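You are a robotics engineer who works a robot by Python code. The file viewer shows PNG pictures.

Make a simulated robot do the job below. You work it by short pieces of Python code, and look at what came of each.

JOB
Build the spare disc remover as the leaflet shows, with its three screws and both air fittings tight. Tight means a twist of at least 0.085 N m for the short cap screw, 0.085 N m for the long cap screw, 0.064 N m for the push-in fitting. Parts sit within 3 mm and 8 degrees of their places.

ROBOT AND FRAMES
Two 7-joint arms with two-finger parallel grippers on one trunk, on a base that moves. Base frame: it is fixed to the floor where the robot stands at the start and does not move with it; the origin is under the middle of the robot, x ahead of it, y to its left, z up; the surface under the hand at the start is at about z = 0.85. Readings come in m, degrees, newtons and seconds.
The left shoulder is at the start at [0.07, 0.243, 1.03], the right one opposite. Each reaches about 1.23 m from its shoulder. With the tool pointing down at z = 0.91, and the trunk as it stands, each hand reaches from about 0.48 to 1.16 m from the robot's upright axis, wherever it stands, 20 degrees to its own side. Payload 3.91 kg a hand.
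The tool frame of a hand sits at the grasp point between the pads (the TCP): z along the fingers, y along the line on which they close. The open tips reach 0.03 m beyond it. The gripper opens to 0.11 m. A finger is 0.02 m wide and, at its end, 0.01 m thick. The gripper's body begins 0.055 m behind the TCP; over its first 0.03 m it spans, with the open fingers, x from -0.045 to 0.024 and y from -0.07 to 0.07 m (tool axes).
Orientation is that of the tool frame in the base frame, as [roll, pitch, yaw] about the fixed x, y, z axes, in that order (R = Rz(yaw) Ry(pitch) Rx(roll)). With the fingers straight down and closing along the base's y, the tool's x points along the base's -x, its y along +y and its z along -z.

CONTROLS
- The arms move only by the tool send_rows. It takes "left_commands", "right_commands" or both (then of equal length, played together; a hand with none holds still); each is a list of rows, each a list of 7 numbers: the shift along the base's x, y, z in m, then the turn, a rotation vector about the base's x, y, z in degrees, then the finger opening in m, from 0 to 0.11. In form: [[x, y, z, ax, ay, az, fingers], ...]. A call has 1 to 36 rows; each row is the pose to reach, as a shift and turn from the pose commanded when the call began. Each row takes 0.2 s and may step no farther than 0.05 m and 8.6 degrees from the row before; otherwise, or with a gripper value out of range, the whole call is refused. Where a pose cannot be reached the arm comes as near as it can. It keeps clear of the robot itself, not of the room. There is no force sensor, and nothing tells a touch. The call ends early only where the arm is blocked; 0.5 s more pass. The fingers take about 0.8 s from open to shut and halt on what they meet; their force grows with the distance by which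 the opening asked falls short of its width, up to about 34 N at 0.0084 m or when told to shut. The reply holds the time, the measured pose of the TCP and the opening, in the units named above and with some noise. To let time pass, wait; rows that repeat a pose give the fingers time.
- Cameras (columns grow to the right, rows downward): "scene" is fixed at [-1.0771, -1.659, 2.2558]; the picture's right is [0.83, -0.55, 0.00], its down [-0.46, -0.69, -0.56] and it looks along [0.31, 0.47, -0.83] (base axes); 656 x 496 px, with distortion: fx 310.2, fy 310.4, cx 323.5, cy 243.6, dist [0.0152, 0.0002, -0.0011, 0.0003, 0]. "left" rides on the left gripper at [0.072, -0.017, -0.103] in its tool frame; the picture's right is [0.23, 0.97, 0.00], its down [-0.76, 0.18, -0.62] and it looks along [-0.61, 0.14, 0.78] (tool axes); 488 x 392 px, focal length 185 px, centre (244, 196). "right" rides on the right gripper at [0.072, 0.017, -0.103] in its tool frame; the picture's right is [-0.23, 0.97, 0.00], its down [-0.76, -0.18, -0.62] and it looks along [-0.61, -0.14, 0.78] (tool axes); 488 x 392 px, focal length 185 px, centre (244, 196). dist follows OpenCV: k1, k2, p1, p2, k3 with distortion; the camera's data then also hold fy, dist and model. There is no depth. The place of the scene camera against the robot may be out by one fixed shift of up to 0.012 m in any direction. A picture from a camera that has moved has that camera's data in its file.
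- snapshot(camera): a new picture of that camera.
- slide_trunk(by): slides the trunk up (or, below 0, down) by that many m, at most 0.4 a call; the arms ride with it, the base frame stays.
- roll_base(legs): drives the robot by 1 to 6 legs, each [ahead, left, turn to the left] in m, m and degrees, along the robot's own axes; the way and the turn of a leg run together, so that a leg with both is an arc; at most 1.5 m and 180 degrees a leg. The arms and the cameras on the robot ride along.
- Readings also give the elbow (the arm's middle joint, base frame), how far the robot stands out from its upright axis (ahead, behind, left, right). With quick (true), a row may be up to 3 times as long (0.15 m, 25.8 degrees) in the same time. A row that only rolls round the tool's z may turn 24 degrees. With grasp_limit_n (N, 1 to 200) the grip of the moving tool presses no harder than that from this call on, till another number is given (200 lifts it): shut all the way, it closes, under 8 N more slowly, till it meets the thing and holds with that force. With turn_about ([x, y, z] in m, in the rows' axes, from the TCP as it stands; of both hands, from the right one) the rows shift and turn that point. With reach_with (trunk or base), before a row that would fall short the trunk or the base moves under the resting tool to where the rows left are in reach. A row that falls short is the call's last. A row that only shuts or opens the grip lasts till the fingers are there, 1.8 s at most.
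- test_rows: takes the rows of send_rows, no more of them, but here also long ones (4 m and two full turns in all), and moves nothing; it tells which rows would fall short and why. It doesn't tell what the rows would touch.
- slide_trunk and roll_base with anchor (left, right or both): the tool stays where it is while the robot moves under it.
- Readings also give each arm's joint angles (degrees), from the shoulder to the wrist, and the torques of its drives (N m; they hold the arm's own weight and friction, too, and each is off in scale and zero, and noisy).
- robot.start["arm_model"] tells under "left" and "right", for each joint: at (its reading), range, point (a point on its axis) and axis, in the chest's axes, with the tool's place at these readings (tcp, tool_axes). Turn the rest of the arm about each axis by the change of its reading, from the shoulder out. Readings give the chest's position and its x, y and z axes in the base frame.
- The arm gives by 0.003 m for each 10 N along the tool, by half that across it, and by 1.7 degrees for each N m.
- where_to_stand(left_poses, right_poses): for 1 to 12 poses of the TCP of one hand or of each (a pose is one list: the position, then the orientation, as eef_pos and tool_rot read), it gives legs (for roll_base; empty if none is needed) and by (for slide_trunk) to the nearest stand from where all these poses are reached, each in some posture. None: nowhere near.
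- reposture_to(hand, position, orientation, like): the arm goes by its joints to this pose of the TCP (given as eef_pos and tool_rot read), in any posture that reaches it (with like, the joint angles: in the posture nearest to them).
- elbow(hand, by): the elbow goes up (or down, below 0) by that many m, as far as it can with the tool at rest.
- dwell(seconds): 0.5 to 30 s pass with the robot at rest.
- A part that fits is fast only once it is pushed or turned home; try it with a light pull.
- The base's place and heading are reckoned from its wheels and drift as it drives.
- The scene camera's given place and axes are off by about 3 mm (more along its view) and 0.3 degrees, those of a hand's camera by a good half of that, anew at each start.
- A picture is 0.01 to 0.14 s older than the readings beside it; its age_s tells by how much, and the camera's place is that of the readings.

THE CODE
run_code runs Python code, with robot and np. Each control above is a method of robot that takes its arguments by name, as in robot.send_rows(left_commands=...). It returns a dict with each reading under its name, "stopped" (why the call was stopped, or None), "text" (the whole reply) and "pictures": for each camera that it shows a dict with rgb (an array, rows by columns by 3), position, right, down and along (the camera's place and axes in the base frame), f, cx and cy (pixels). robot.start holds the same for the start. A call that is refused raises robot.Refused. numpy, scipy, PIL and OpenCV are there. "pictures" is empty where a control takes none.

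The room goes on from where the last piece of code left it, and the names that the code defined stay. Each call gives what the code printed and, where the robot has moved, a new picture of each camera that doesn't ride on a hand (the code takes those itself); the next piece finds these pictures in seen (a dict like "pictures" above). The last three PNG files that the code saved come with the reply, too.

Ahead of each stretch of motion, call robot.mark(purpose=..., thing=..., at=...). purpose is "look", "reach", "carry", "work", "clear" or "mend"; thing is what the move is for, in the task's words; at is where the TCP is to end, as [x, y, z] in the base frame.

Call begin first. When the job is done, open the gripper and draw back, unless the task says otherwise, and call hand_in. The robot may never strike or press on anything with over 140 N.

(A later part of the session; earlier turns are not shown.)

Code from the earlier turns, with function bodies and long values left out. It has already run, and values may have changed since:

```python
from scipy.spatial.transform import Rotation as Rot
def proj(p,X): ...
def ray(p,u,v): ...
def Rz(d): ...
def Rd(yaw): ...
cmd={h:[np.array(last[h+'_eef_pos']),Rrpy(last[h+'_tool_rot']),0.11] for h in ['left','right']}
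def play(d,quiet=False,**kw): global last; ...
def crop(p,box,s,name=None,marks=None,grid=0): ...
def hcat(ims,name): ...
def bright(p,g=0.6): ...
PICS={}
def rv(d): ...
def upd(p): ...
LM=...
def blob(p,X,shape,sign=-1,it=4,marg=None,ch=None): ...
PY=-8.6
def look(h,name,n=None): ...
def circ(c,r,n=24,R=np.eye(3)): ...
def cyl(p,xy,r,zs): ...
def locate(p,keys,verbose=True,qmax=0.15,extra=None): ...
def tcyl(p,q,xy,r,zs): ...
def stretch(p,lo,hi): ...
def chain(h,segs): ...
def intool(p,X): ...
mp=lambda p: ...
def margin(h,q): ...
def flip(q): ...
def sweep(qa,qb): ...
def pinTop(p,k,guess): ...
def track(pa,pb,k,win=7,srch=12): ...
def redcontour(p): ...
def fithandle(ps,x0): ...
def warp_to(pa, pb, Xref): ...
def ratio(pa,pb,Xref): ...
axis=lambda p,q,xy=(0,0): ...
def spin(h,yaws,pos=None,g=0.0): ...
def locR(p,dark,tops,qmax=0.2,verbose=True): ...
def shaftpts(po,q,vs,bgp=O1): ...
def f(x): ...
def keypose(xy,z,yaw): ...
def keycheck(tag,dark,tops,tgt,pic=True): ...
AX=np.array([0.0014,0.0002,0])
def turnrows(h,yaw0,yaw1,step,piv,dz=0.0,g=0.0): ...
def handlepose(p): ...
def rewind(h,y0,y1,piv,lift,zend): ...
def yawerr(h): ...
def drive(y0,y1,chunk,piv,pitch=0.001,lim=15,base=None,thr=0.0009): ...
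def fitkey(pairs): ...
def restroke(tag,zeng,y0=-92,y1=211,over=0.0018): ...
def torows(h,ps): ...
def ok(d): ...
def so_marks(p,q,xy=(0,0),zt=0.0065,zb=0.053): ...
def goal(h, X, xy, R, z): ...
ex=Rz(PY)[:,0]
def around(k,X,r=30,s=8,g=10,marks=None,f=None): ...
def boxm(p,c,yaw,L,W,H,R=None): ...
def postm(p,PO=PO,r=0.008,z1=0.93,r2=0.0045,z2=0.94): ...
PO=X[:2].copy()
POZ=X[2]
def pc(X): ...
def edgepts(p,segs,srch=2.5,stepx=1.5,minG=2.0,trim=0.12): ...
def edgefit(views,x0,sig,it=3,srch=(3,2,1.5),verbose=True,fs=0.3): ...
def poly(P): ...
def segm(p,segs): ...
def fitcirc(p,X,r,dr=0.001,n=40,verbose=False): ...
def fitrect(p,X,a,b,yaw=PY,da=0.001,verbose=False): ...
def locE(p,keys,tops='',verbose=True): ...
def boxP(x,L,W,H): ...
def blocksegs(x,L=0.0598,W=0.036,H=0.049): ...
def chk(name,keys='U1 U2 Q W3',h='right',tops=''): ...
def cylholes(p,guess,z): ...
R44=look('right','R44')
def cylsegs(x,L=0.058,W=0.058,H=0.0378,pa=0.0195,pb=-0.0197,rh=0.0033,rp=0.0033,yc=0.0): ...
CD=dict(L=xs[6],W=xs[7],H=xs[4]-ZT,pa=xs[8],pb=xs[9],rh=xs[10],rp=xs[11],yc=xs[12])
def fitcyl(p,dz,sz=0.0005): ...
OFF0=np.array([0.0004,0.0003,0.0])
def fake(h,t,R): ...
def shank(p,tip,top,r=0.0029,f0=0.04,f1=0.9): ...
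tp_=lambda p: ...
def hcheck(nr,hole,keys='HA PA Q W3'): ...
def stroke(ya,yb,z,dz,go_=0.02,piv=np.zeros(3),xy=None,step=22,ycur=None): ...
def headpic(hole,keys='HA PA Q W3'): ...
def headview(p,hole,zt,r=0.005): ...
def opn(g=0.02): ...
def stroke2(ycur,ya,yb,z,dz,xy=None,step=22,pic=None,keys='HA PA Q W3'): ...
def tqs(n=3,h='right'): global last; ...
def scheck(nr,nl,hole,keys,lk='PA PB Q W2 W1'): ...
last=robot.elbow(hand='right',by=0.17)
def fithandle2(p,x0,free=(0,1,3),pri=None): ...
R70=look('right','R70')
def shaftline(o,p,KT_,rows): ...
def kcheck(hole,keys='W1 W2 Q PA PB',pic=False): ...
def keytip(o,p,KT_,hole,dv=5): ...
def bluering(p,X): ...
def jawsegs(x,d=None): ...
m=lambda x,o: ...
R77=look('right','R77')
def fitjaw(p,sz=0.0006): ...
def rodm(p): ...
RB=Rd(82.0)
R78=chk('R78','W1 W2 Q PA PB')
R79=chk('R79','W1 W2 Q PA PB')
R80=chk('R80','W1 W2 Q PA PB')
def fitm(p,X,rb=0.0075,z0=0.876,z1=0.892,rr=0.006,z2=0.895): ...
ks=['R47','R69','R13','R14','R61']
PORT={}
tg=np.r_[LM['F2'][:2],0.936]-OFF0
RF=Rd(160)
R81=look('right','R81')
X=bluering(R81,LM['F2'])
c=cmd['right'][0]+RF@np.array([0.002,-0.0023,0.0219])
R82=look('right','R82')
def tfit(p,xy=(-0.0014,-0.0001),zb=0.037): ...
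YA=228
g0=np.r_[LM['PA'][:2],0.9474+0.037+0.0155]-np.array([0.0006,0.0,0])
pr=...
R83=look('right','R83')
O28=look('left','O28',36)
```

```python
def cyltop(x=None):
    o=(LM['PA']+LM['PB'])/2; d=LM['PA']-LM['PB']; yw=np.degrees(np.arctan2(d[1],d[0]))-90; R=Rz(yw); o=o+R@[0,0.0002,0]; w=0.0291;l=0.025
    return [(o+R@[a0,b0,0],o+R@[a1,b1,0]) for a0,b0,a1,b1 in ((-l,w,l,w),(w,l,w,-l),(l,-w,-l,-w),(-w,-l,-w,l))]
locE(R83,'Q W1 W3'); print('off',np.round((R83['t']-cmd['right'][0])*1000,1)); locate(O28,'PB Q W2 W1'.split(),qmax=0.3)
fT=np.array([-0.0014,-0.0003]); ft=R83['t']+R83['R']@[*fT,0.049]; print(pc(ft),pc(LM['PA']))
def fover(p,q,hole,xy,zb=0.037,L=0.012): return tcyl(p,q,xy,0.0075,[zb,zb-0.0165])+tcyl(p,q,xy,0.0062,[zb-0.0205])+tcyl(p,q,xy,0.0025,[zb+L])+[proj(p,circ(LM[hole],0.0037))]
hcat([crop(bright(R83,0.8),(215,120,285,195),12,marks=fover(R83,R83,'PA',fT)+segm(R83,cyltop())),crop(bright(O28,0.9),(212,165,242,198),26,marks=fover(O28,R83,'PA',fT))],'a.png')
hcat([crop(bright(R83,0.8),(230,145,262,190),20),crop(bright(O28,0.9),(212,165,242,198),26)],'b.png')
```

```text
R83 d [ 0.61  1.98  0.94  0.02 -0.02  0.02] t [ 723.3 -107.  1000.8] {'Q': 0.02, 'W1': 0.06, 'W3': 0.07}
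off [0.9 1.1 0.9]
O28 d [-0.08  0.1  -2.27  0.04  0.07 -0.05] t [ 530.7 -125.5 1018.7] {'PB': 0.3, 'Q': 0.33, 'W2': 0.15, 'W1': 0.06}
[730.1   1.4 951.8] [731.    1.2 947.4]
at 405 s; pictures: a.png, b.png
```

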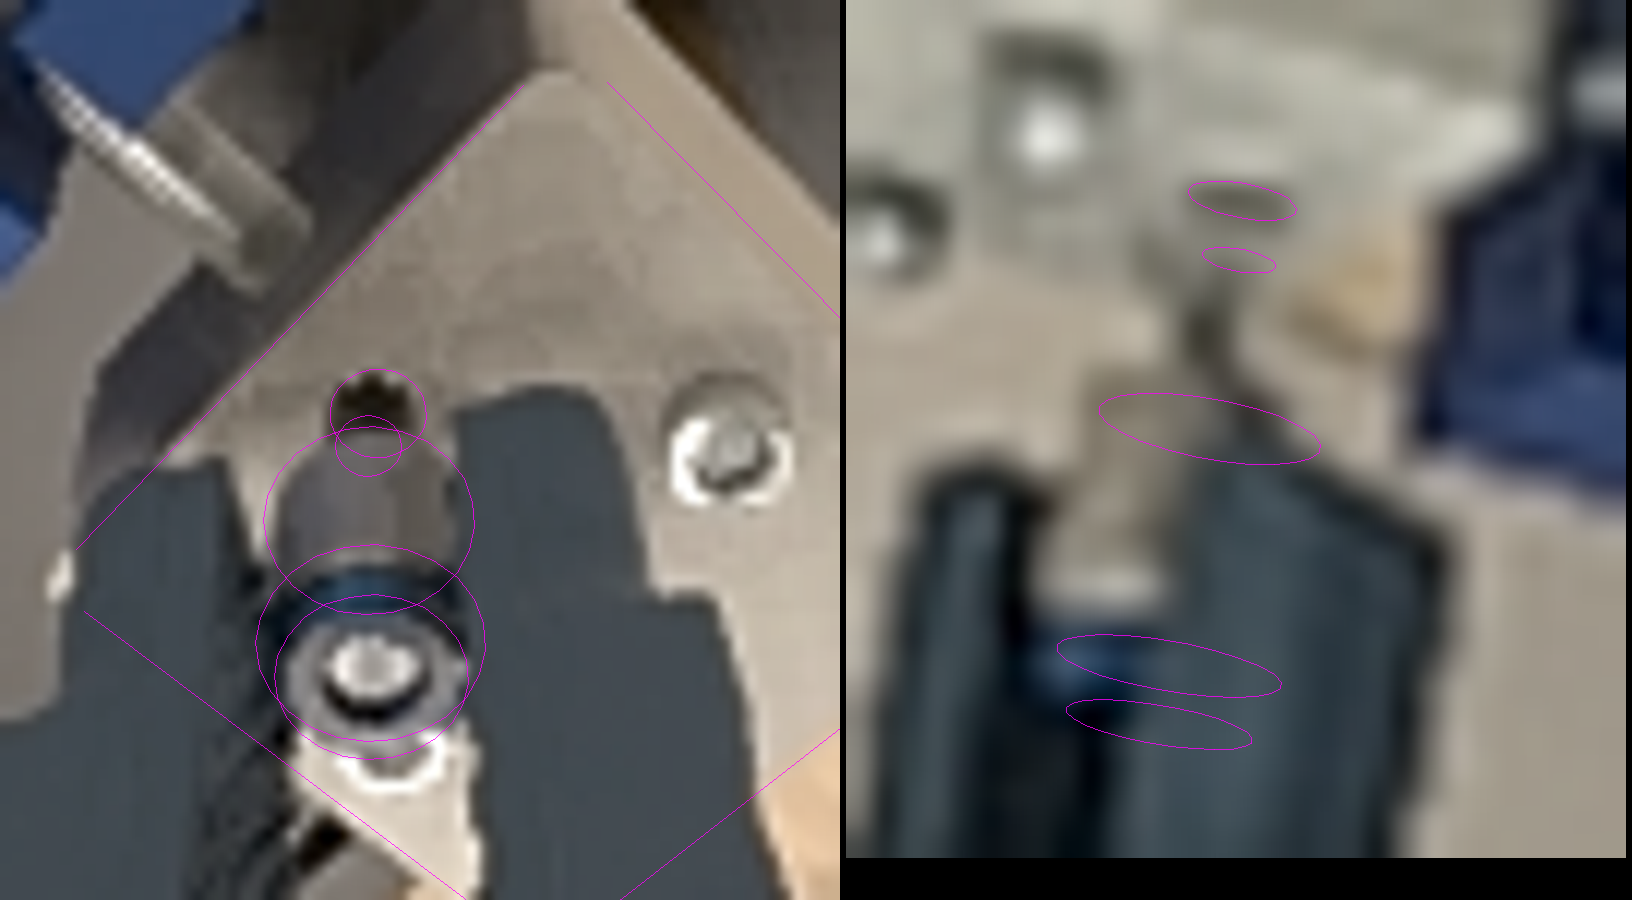

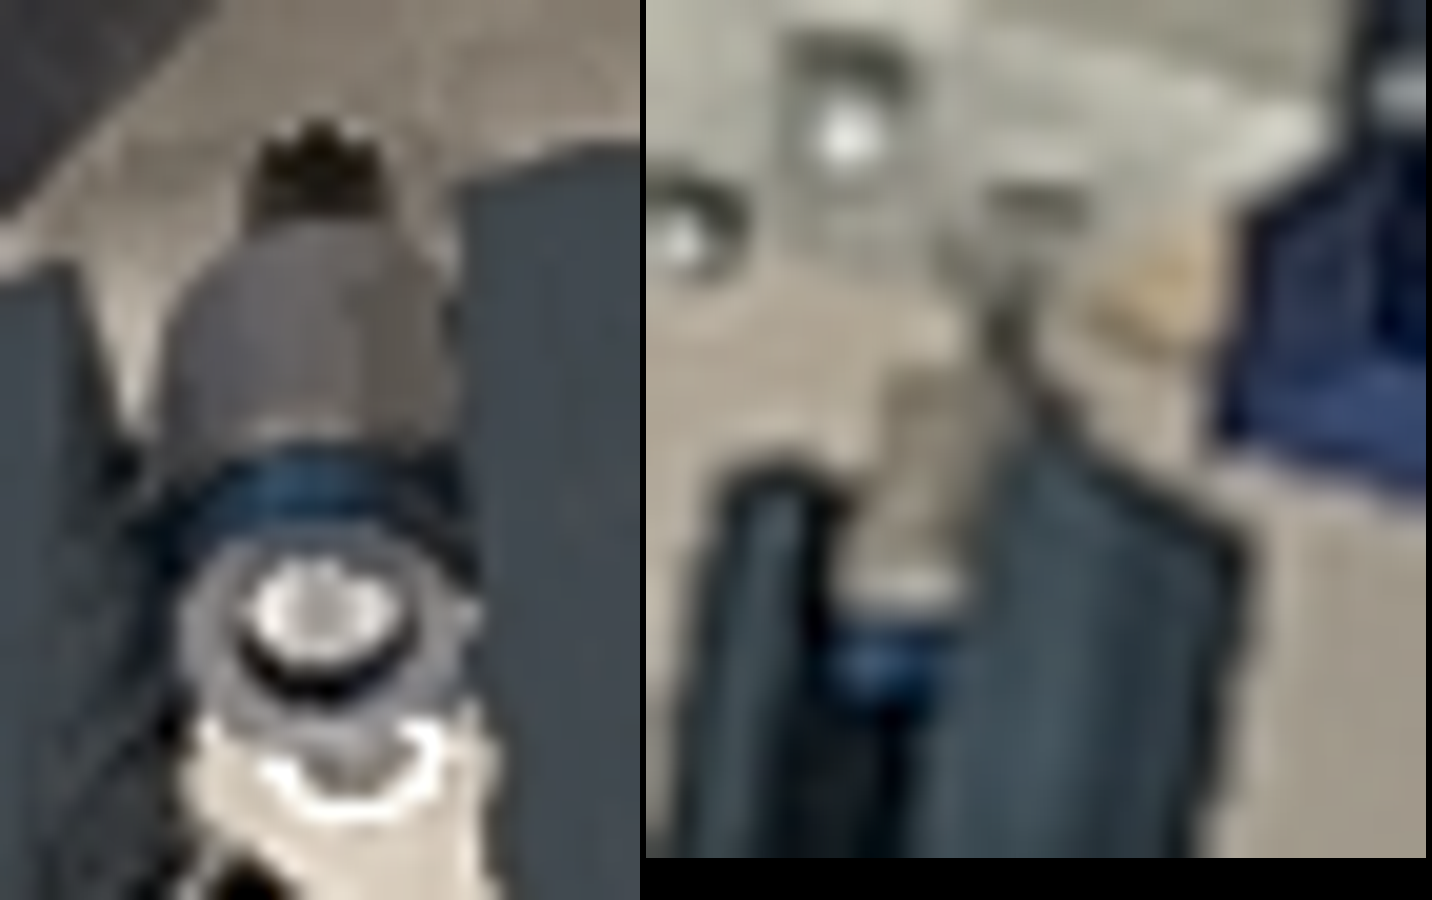

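```python
ims=[];ims2=[]
for fT_,zb in (((-0.0027,-0.0003),0.0393),((-0.0036,-0.0004),0.041)):
    print(pc(R83['t']+R83['R']@[*fT_,zb+0.01]))
    ims.append(crop(stretch(O28,20,200),(212,165,242,198),22,marks=fover(O28,R83,'PA',fT_,zb,0.009)))
    ims2.append(crop(bright(R83,0.8),(230,145,262,190),18,marks=fover(R83,R83,'PA',fT_,zb,0.009)))
hcat(ims+[crop(stretch(O28,20,200),(212,165,242,198),20)],'a.png'); hcat(ims2,'b.png')
```

```text
[7.294e+02 3.000e-01 9.515e+02]
[ 7.288e+02 -4.000e-01  9.498e+02]
at 405 s; pictures: a.png, b.png
```

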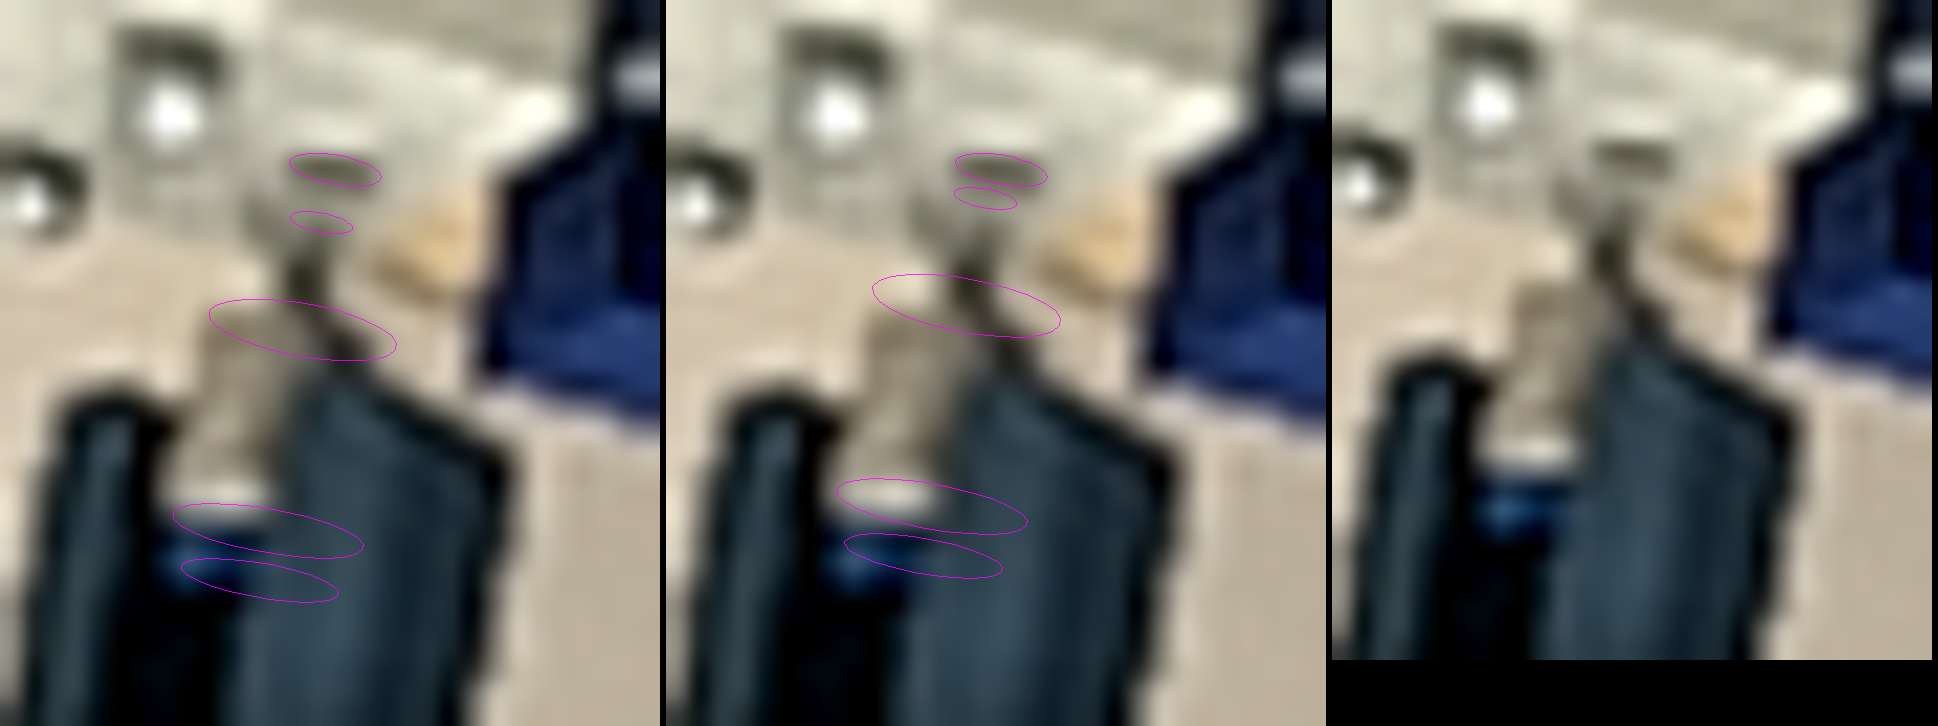

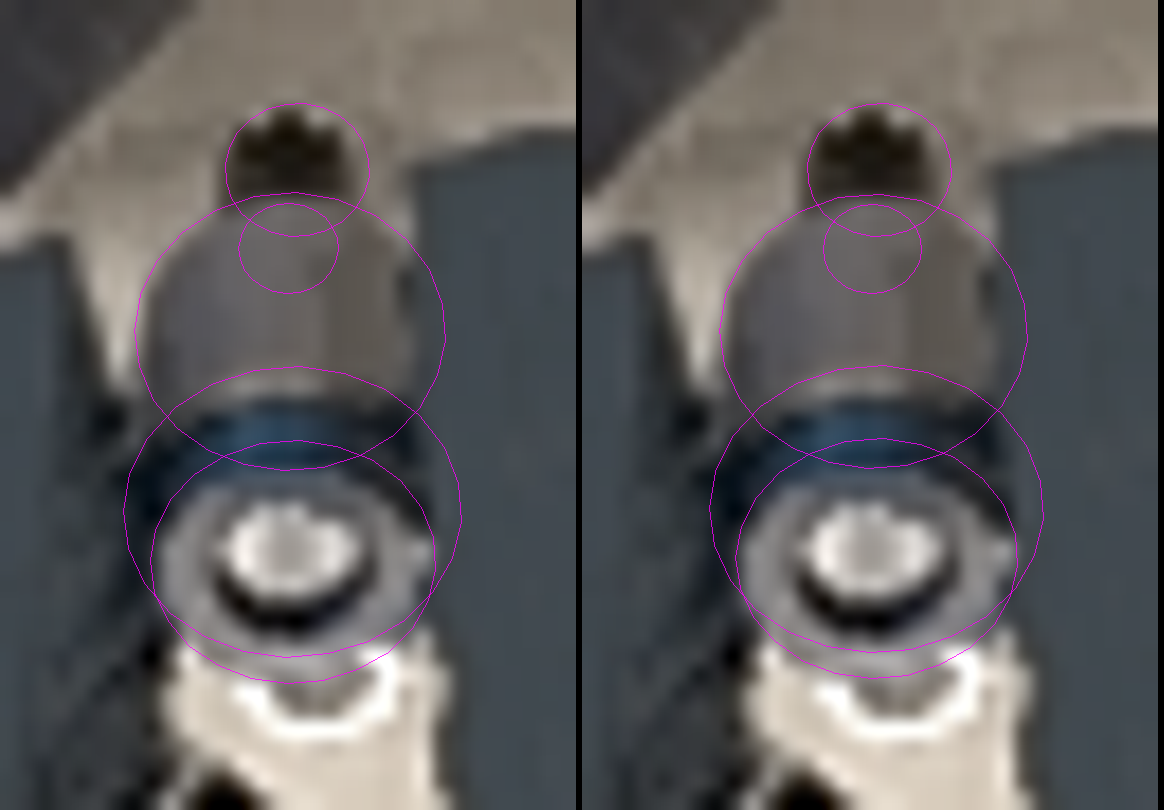

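```python
R_=Rd(YA); c=cmd['right'][0]+R_@np.array([0.0021,0,0]); fT=np.array([-0.003,-0.0003]); zb=0.0392
play({'right':[(c+[0,0,-z],R_,0) for z in (0.0005,0.0025,0.0045,0.006)]})
def fcheck(hole,keys='Q W1 W3',lk='PB Q W2 W1',pic=True):
    p=look('right','Rf%d'%len(PICS)); locE(p,keys,verbose=False); o=None
    print('body bottom',pc(p['t']+p['R']@[*fT,zb]),'port',pc(LM[hole]),'off',np.round((p['t']-cmd['right'][0])*1000,1),'yaw %.2f'%np.degrees(Rot.from_matrix(p['R']@cmd['right'][1].T).as_rotvec())[2],last['right_joint torques'],last['right_opening'])
    if pic:
        o=look('left','Of%d'%len(PICS),36); locate(o,lk.split(),qmax=0.3,verbose=False); u,v=np.round(proj(o,LM[hole])).astype(int)
        hcat([crop(stretch(o,20,200),(u-15,v-8,u+15,v+25),22,marks=fover(o,p,hole,fT,zb,0.0115)),crop(stretch(o,20,200),(u-15,v-8,u+15,v+25),22),crop(bright(p,0.8),(230,145,262,190),16,marks=fover(p,p,hole,fT,zb,0.0115))],'a.png')
    return p,o
p,o=fcheck('PA')
```

```text
right pos [ 0.722  -0.1072  0.9929] err mm [-1.8 -0.6 -1. ] rot err [0.1 0.1 0.2] open 0.0136 q [69.3, 38.4, -85.8, 105.9, 71.5, -85.9, -160.6] t 405.8
body bottom [730.3   1.7 954.9] port [731.    1.2 947.4] off [0.8 1.  0.2] yaw 0.17 [45.48, 2.91, 13.79, 8.38, 0.44, 0.12, 0.5] 0.0136
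at 406 s; pictures: scene, a.png
```

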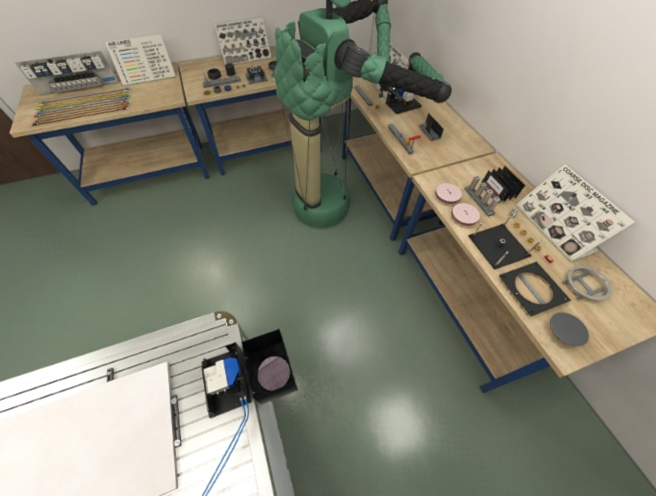

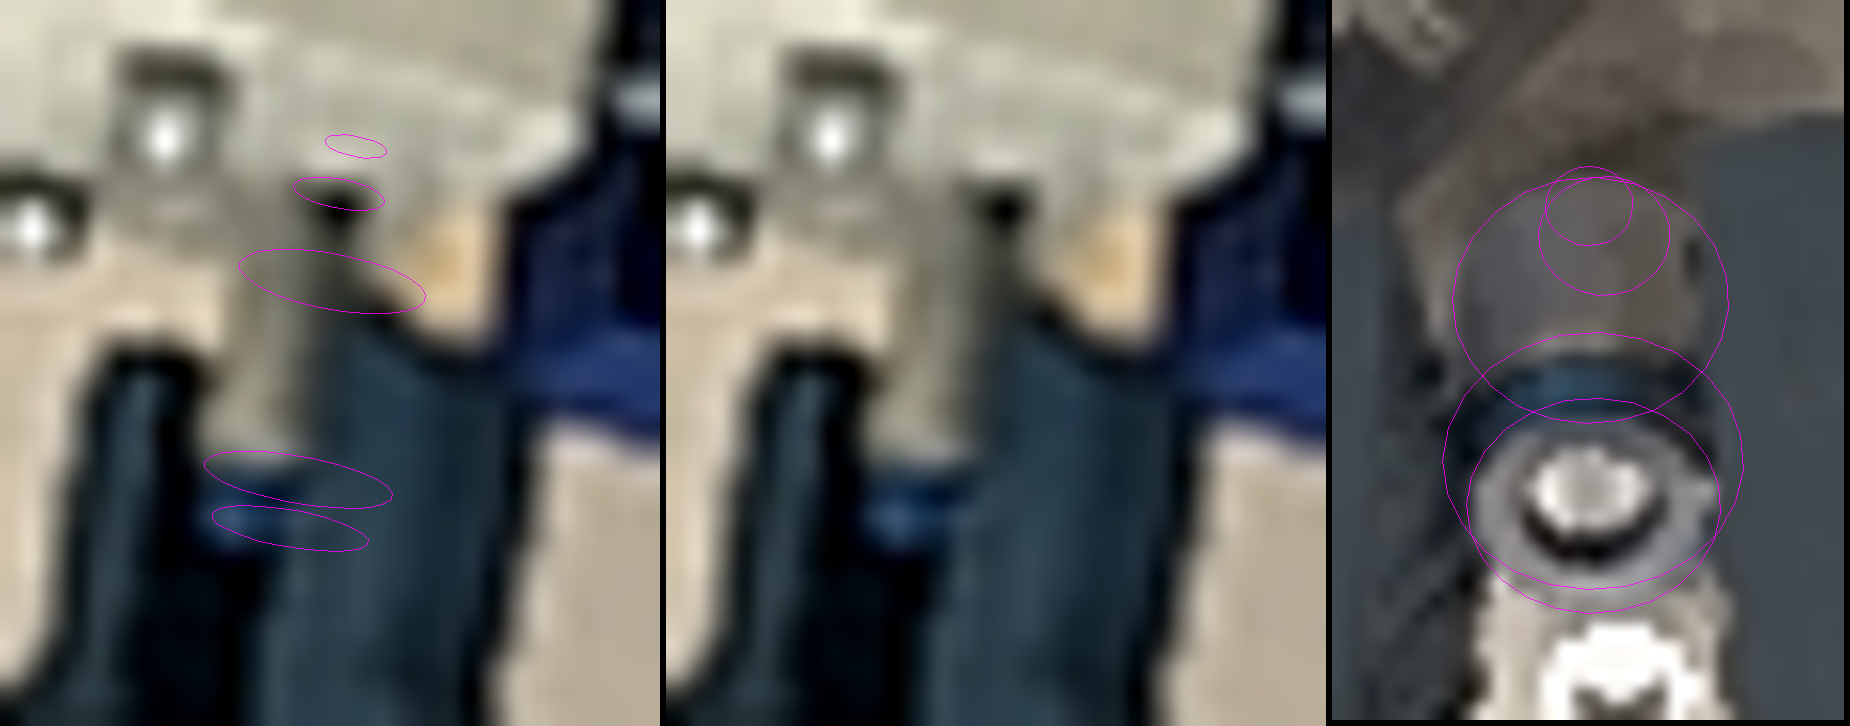

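```python
c=cmd['right'][0]+ex*0.0002
play({'right':[(c+[0,0,-z],R_,0) for z in (0.0025,0.005)]})
p,o=fcheck('PA')
```

```text
right pos [ 0.7234 -0.1066  0.9892] err mm [-0.6 -0.   0.3] rot err [0.1 0.2 0.2] open 0.0136 q [69.1, 38.3, -85.9, 105.7, 71.3, -85.8, -160.7] t 406.6
body bottom [730.3   1.3 950.8] port [731.    1.2 947.4] off [0.7 0.7 1.1] yaw 0.22 [44.93, 2.07, 15.93, 5.72, -0.15, 0.79, 0.44] 0.0136
at 407 s; pictures: scene, a.png
```

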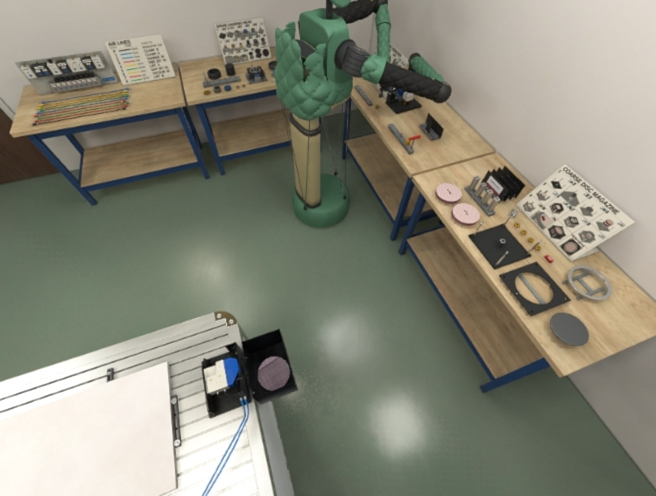

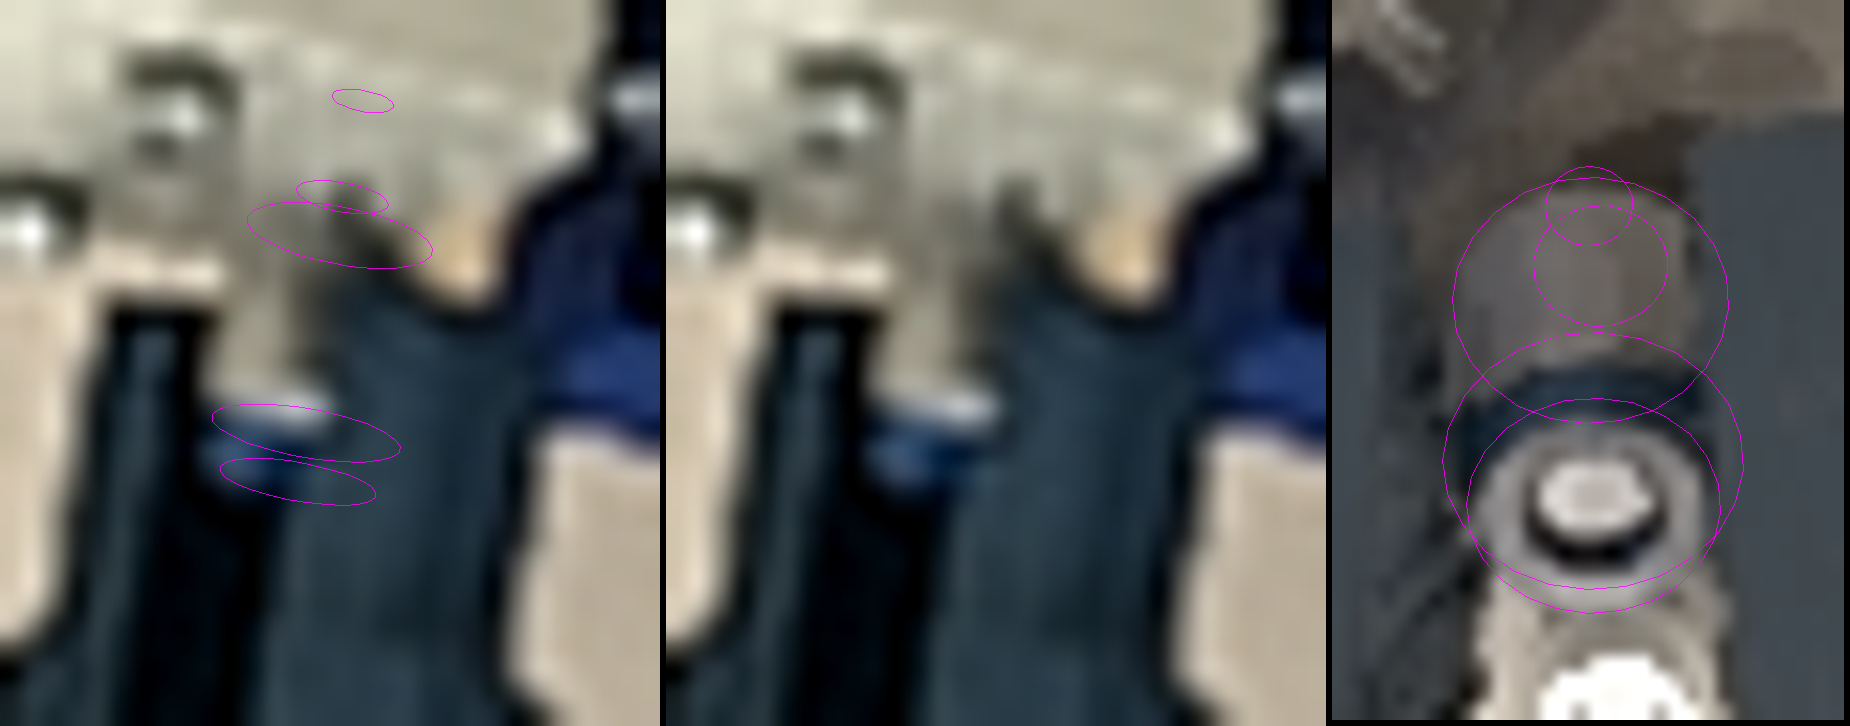

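```python
c=cmd['right'][0]
play({'right':[(c+[0,0,-0.0015],R_,0)]},quiet=True); p,_=fcheck('PA',pic=False); print(last['right_elbow'])
pivF=np.r_[fT+AX[:2],0]
robot.mark(purpose='work',thing='push-in air fitting',at=[*map(float,LM['PA'][:2]),0.987])
play({'right':turnrows('right',228,60,21,pivF,-0.0003)},quiet=True); print(last['right_elbow'])
if last['right_elbow'][2]>1.135:
    play({'right':turnrows('right',60,-60,20,pivF,-0.0002)},quiet=True); print(last['right_elbow']); y=-60
else: y=60
p,o=fcheck('PA','Q W2 W3')
hcat([crop(bright(p,0.8),(100,20,400,230),4,marks=[proj(p,LM[k]) for k in ['W1','W2','W3','Q','PA','PB']])],'b.png')
```

```text
body bottom [730.3   1.3 950.8] port [731.    1.2 947.4] off [0.6 0.7 2.6] yaw 0.23 [42.02, 2.27, 13.39, 4.06, 0.02, 1.0, 0.4] 0.0136
[0.4865, -0.5501, 1.2376]
[0.4504, -0.5359, 1.1376]
[0.4301, -0.5063, 1.0852]
body bottom [7.305e+02 8.000e-01 9.496e+02] port [731.    1.2 947.4] off [-0.6  0.6  1.9] yaw 0.44 [42.54, 5.53, 12.99, 8.88, -0.05, 1.15, 0.4] 0.0136
at 411 s; pictures: scene, a.png, b.png
```

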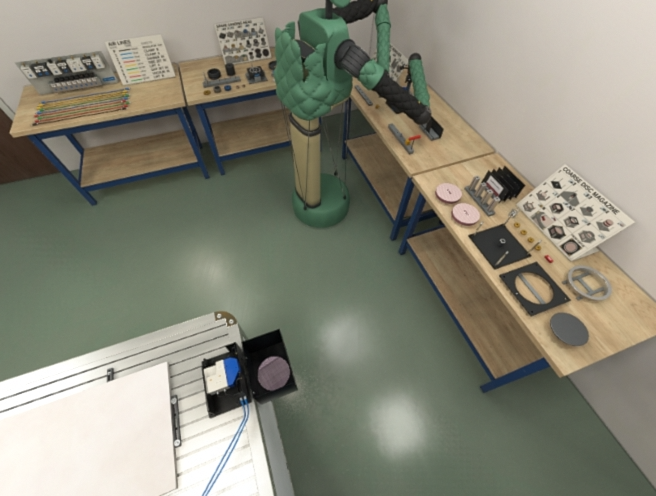

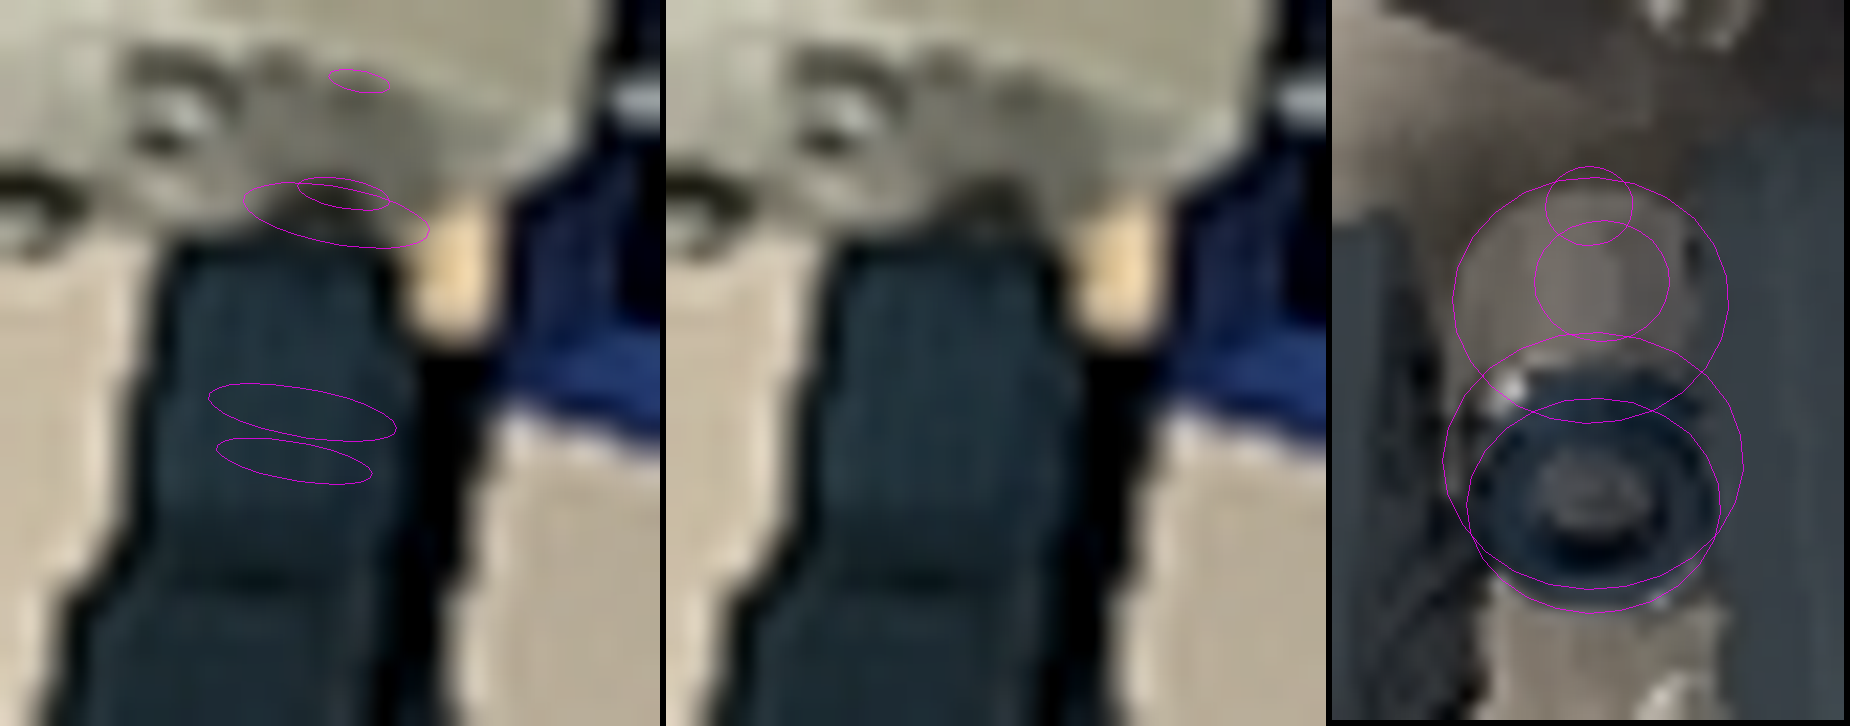

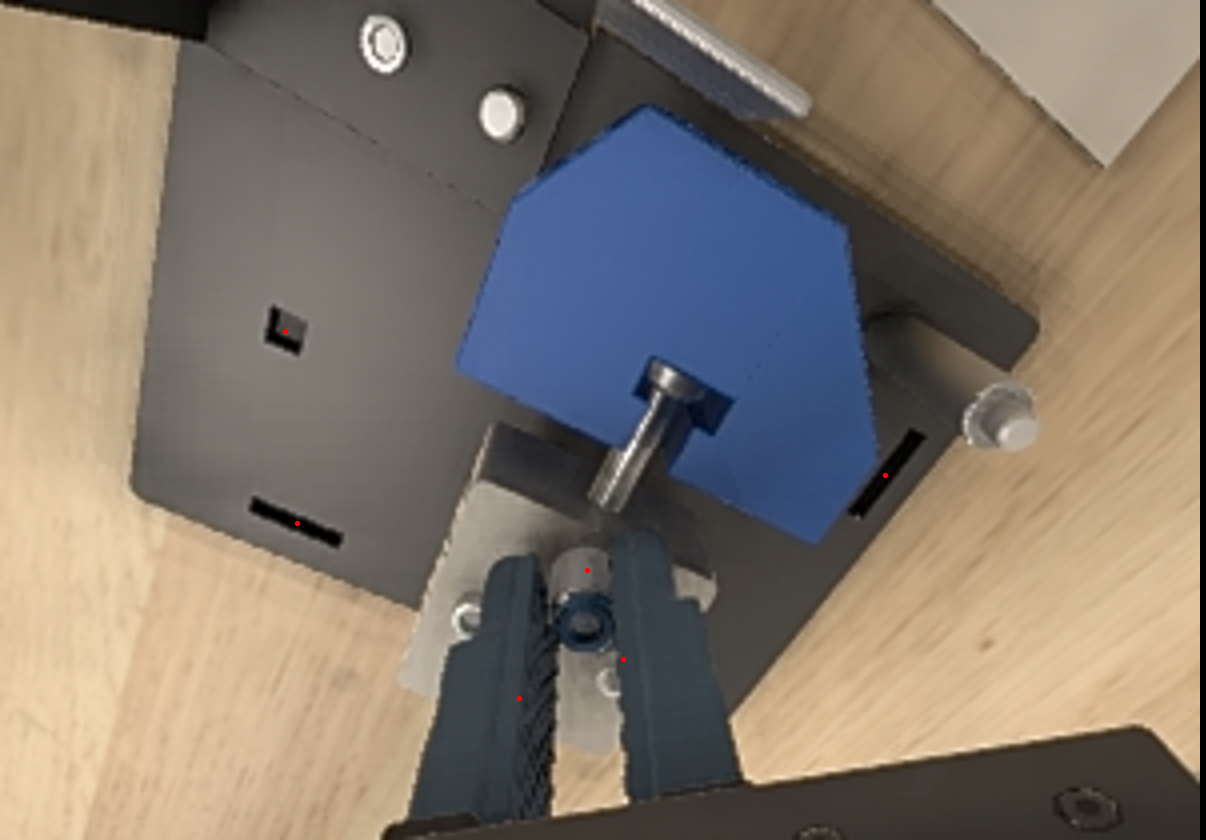

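```python
def ringz(p,hole):
    f=p['flt']; ch=(f[...,2]-f[...,0]).astype(np.float32); X0=np.r_[LM[hole][:2],0.968]
    b=blob(p,X0,(0.0062,0.0062,0),sign=1,ch=ch); d=ray(p,*b[1]); o=p['position']; t=((X0-o)[:2]@d[:2])/(d[:2]@d[:2]); X=o+d*t
    return X[2],np.linalg.norm((X-X0)[:2])
FP=[]
def fopen(hole,keys='Q W2 W3'):
    opn(0.024); p=look('right','Rg%d'%len(PICS)); locE(p,keys,verbose=False); FP.append(p); z,e=ringz(p,hole)
    print('   open: tq7 %.2f yawerr %.2f vis %.2f ring z %.1f side %.1f off'%(last['right_joint torques'][6],yawerr('right'),visyaw(p),z*1000,e*1000),np.round((p['t']-cmd['right'][0])*1000,1))
def visyaw(p): return np.degrees(Rot.from_matrix(p['R']@cmd['right'][1].T).as_rotvec())[2]
def fview(p,hole):
    u,v=np.round(proj(p,np.r_[LM[hole][:2],0.96])).astype(int)
    return crop(bright(p,0.7),(u-15,v-20,u+15,v+20),12,marks=cyl(p,LM[hole],0.0075,[0.9474,0.9639])+cyl(p,LM[hole],0.0062,[0.9679]))
xyP=LM['PA'][:2]-np.array([0.0006,0.0003])
fopen('PA')
for z in (0.986,0.9856):
    y=stroke2(y,228,-62,z,-0.0008,xy=xyP)
    assert last['right_elbow'][2]>1.07
    p=look('right','Rg%d'%len(PICS)); locE(p,'Q W2 W3',verbose=False); print('   vis yaw %.2f'%visyaw(p))
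    fopen('PA')
hcat([fview(p,'PA') for p in FP],'a.png')
```

```text
open: tq7 0.59 yawerr -0.10 vis -0.04 ring z 968.4 side 0.8 off [-0.3  1.1  0.5]
regrip: elbow z 1.261 q7 -160 open 0.0134 | end: elbow z 1.087 q7 121 open 0.0134 yawerr -0.10 tq7 0.48 tq1 45.2 dz -1.0 t 418
   vis yaw 0.13
   open: tq7 0.32 yawerr -0.30 vis -0.15 ring z 968.5 side 0.8 off [0.3 0.1 0.8]
regrip: elbow z 1.264 q7 -160 open 0.0136 | end: elbow z 1.086 q7 121 open 0.0136 yawerr -0.20 tq7 0.28 tq1 44.6 dz -0.2 t 426
   vis yaw 0.06
   open: tq7 0.36 yawerr 0.00 vis 0.08 ring z 967.4 side 0.4 off [1.1 0.8 0.3]
at 426 s; pictures: scene, a.png
```

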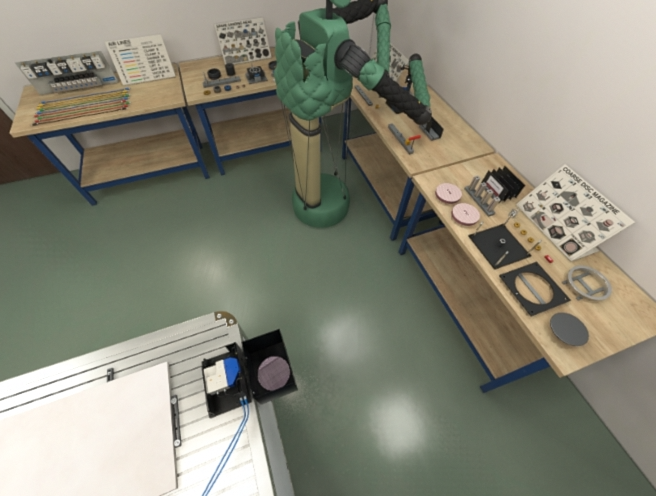

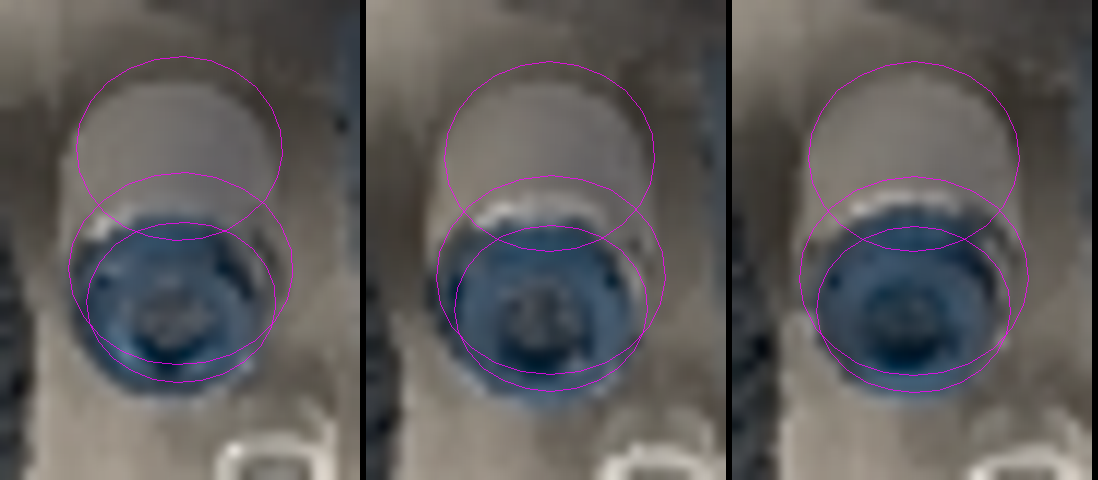

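```python
y=stroke2(y,228,-62,0.9854,-0.0008,xy=xyP)
p=look('right','Rg%d'%len(PICS)); locE(p,'Q W2 W3',verbose=False); print('   vis yaw %.2f'%visyaw(p)); pg=p
fopen('PA')
hcat([fview(p,'PA') for p in FP[1:]]+[fview(pg,'PA')],'a.png')
```

```text
regrip: elbow z 1.265 q7 -160 open 0.0126 | end: elbow z 1.096 q7 120 open 0.0134 yawerr 0.80 tq7 0.43 tq1 41.7 dz 1.9 t 433
   vis yaw 0.15
   open: tq7 0.53 yawerr 0.20 vis -0.87 ring z 970.3 side 2.6 off [ 0.9 -1.3 -2.2]
at 434 s; pictures: scene, a.png
```

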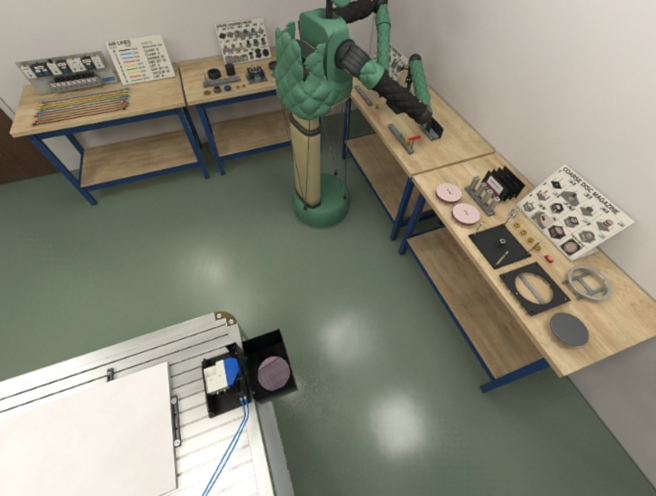

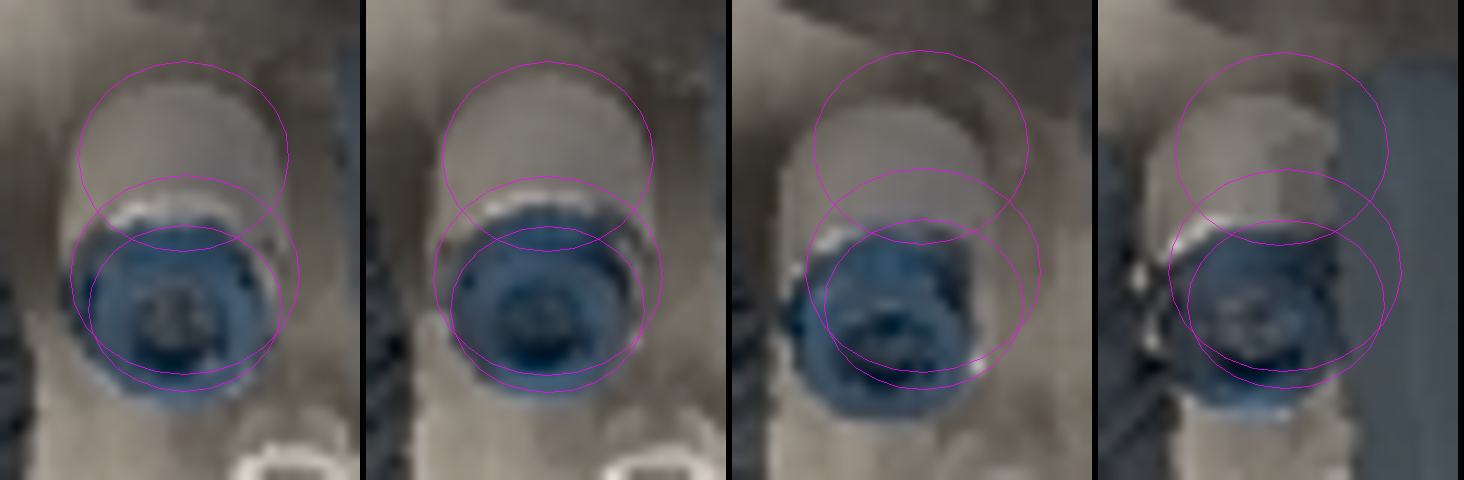

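```python
p=FP[-1]; p['d']=np.zeros(6); upd(p); O29=look('left','O29',36)
mk=lambda q:[proj(q,LM[k]) for k in ['W1','W2','W3','Q','PA','PB','T3','T5']]+[proj(q,np.r_[PO,POZ])]
hcat([crop(bright(p,0.8),(100,0,400,230),3,marks=mk(p)),crop(bright(O29,0.8),(120,20,340,220),4,marks=mk(O29))],'a.png')
hcat([crop(bright(FP[-2],0.8),(100,0,400,230),3,marks=mk(FP[-2])),crop(bright(O28,0.8),(120,20,340,220),4,marks=mk(O28))],'b.png')
```

```text
at 434 s; pictures: a.png, b.png
```

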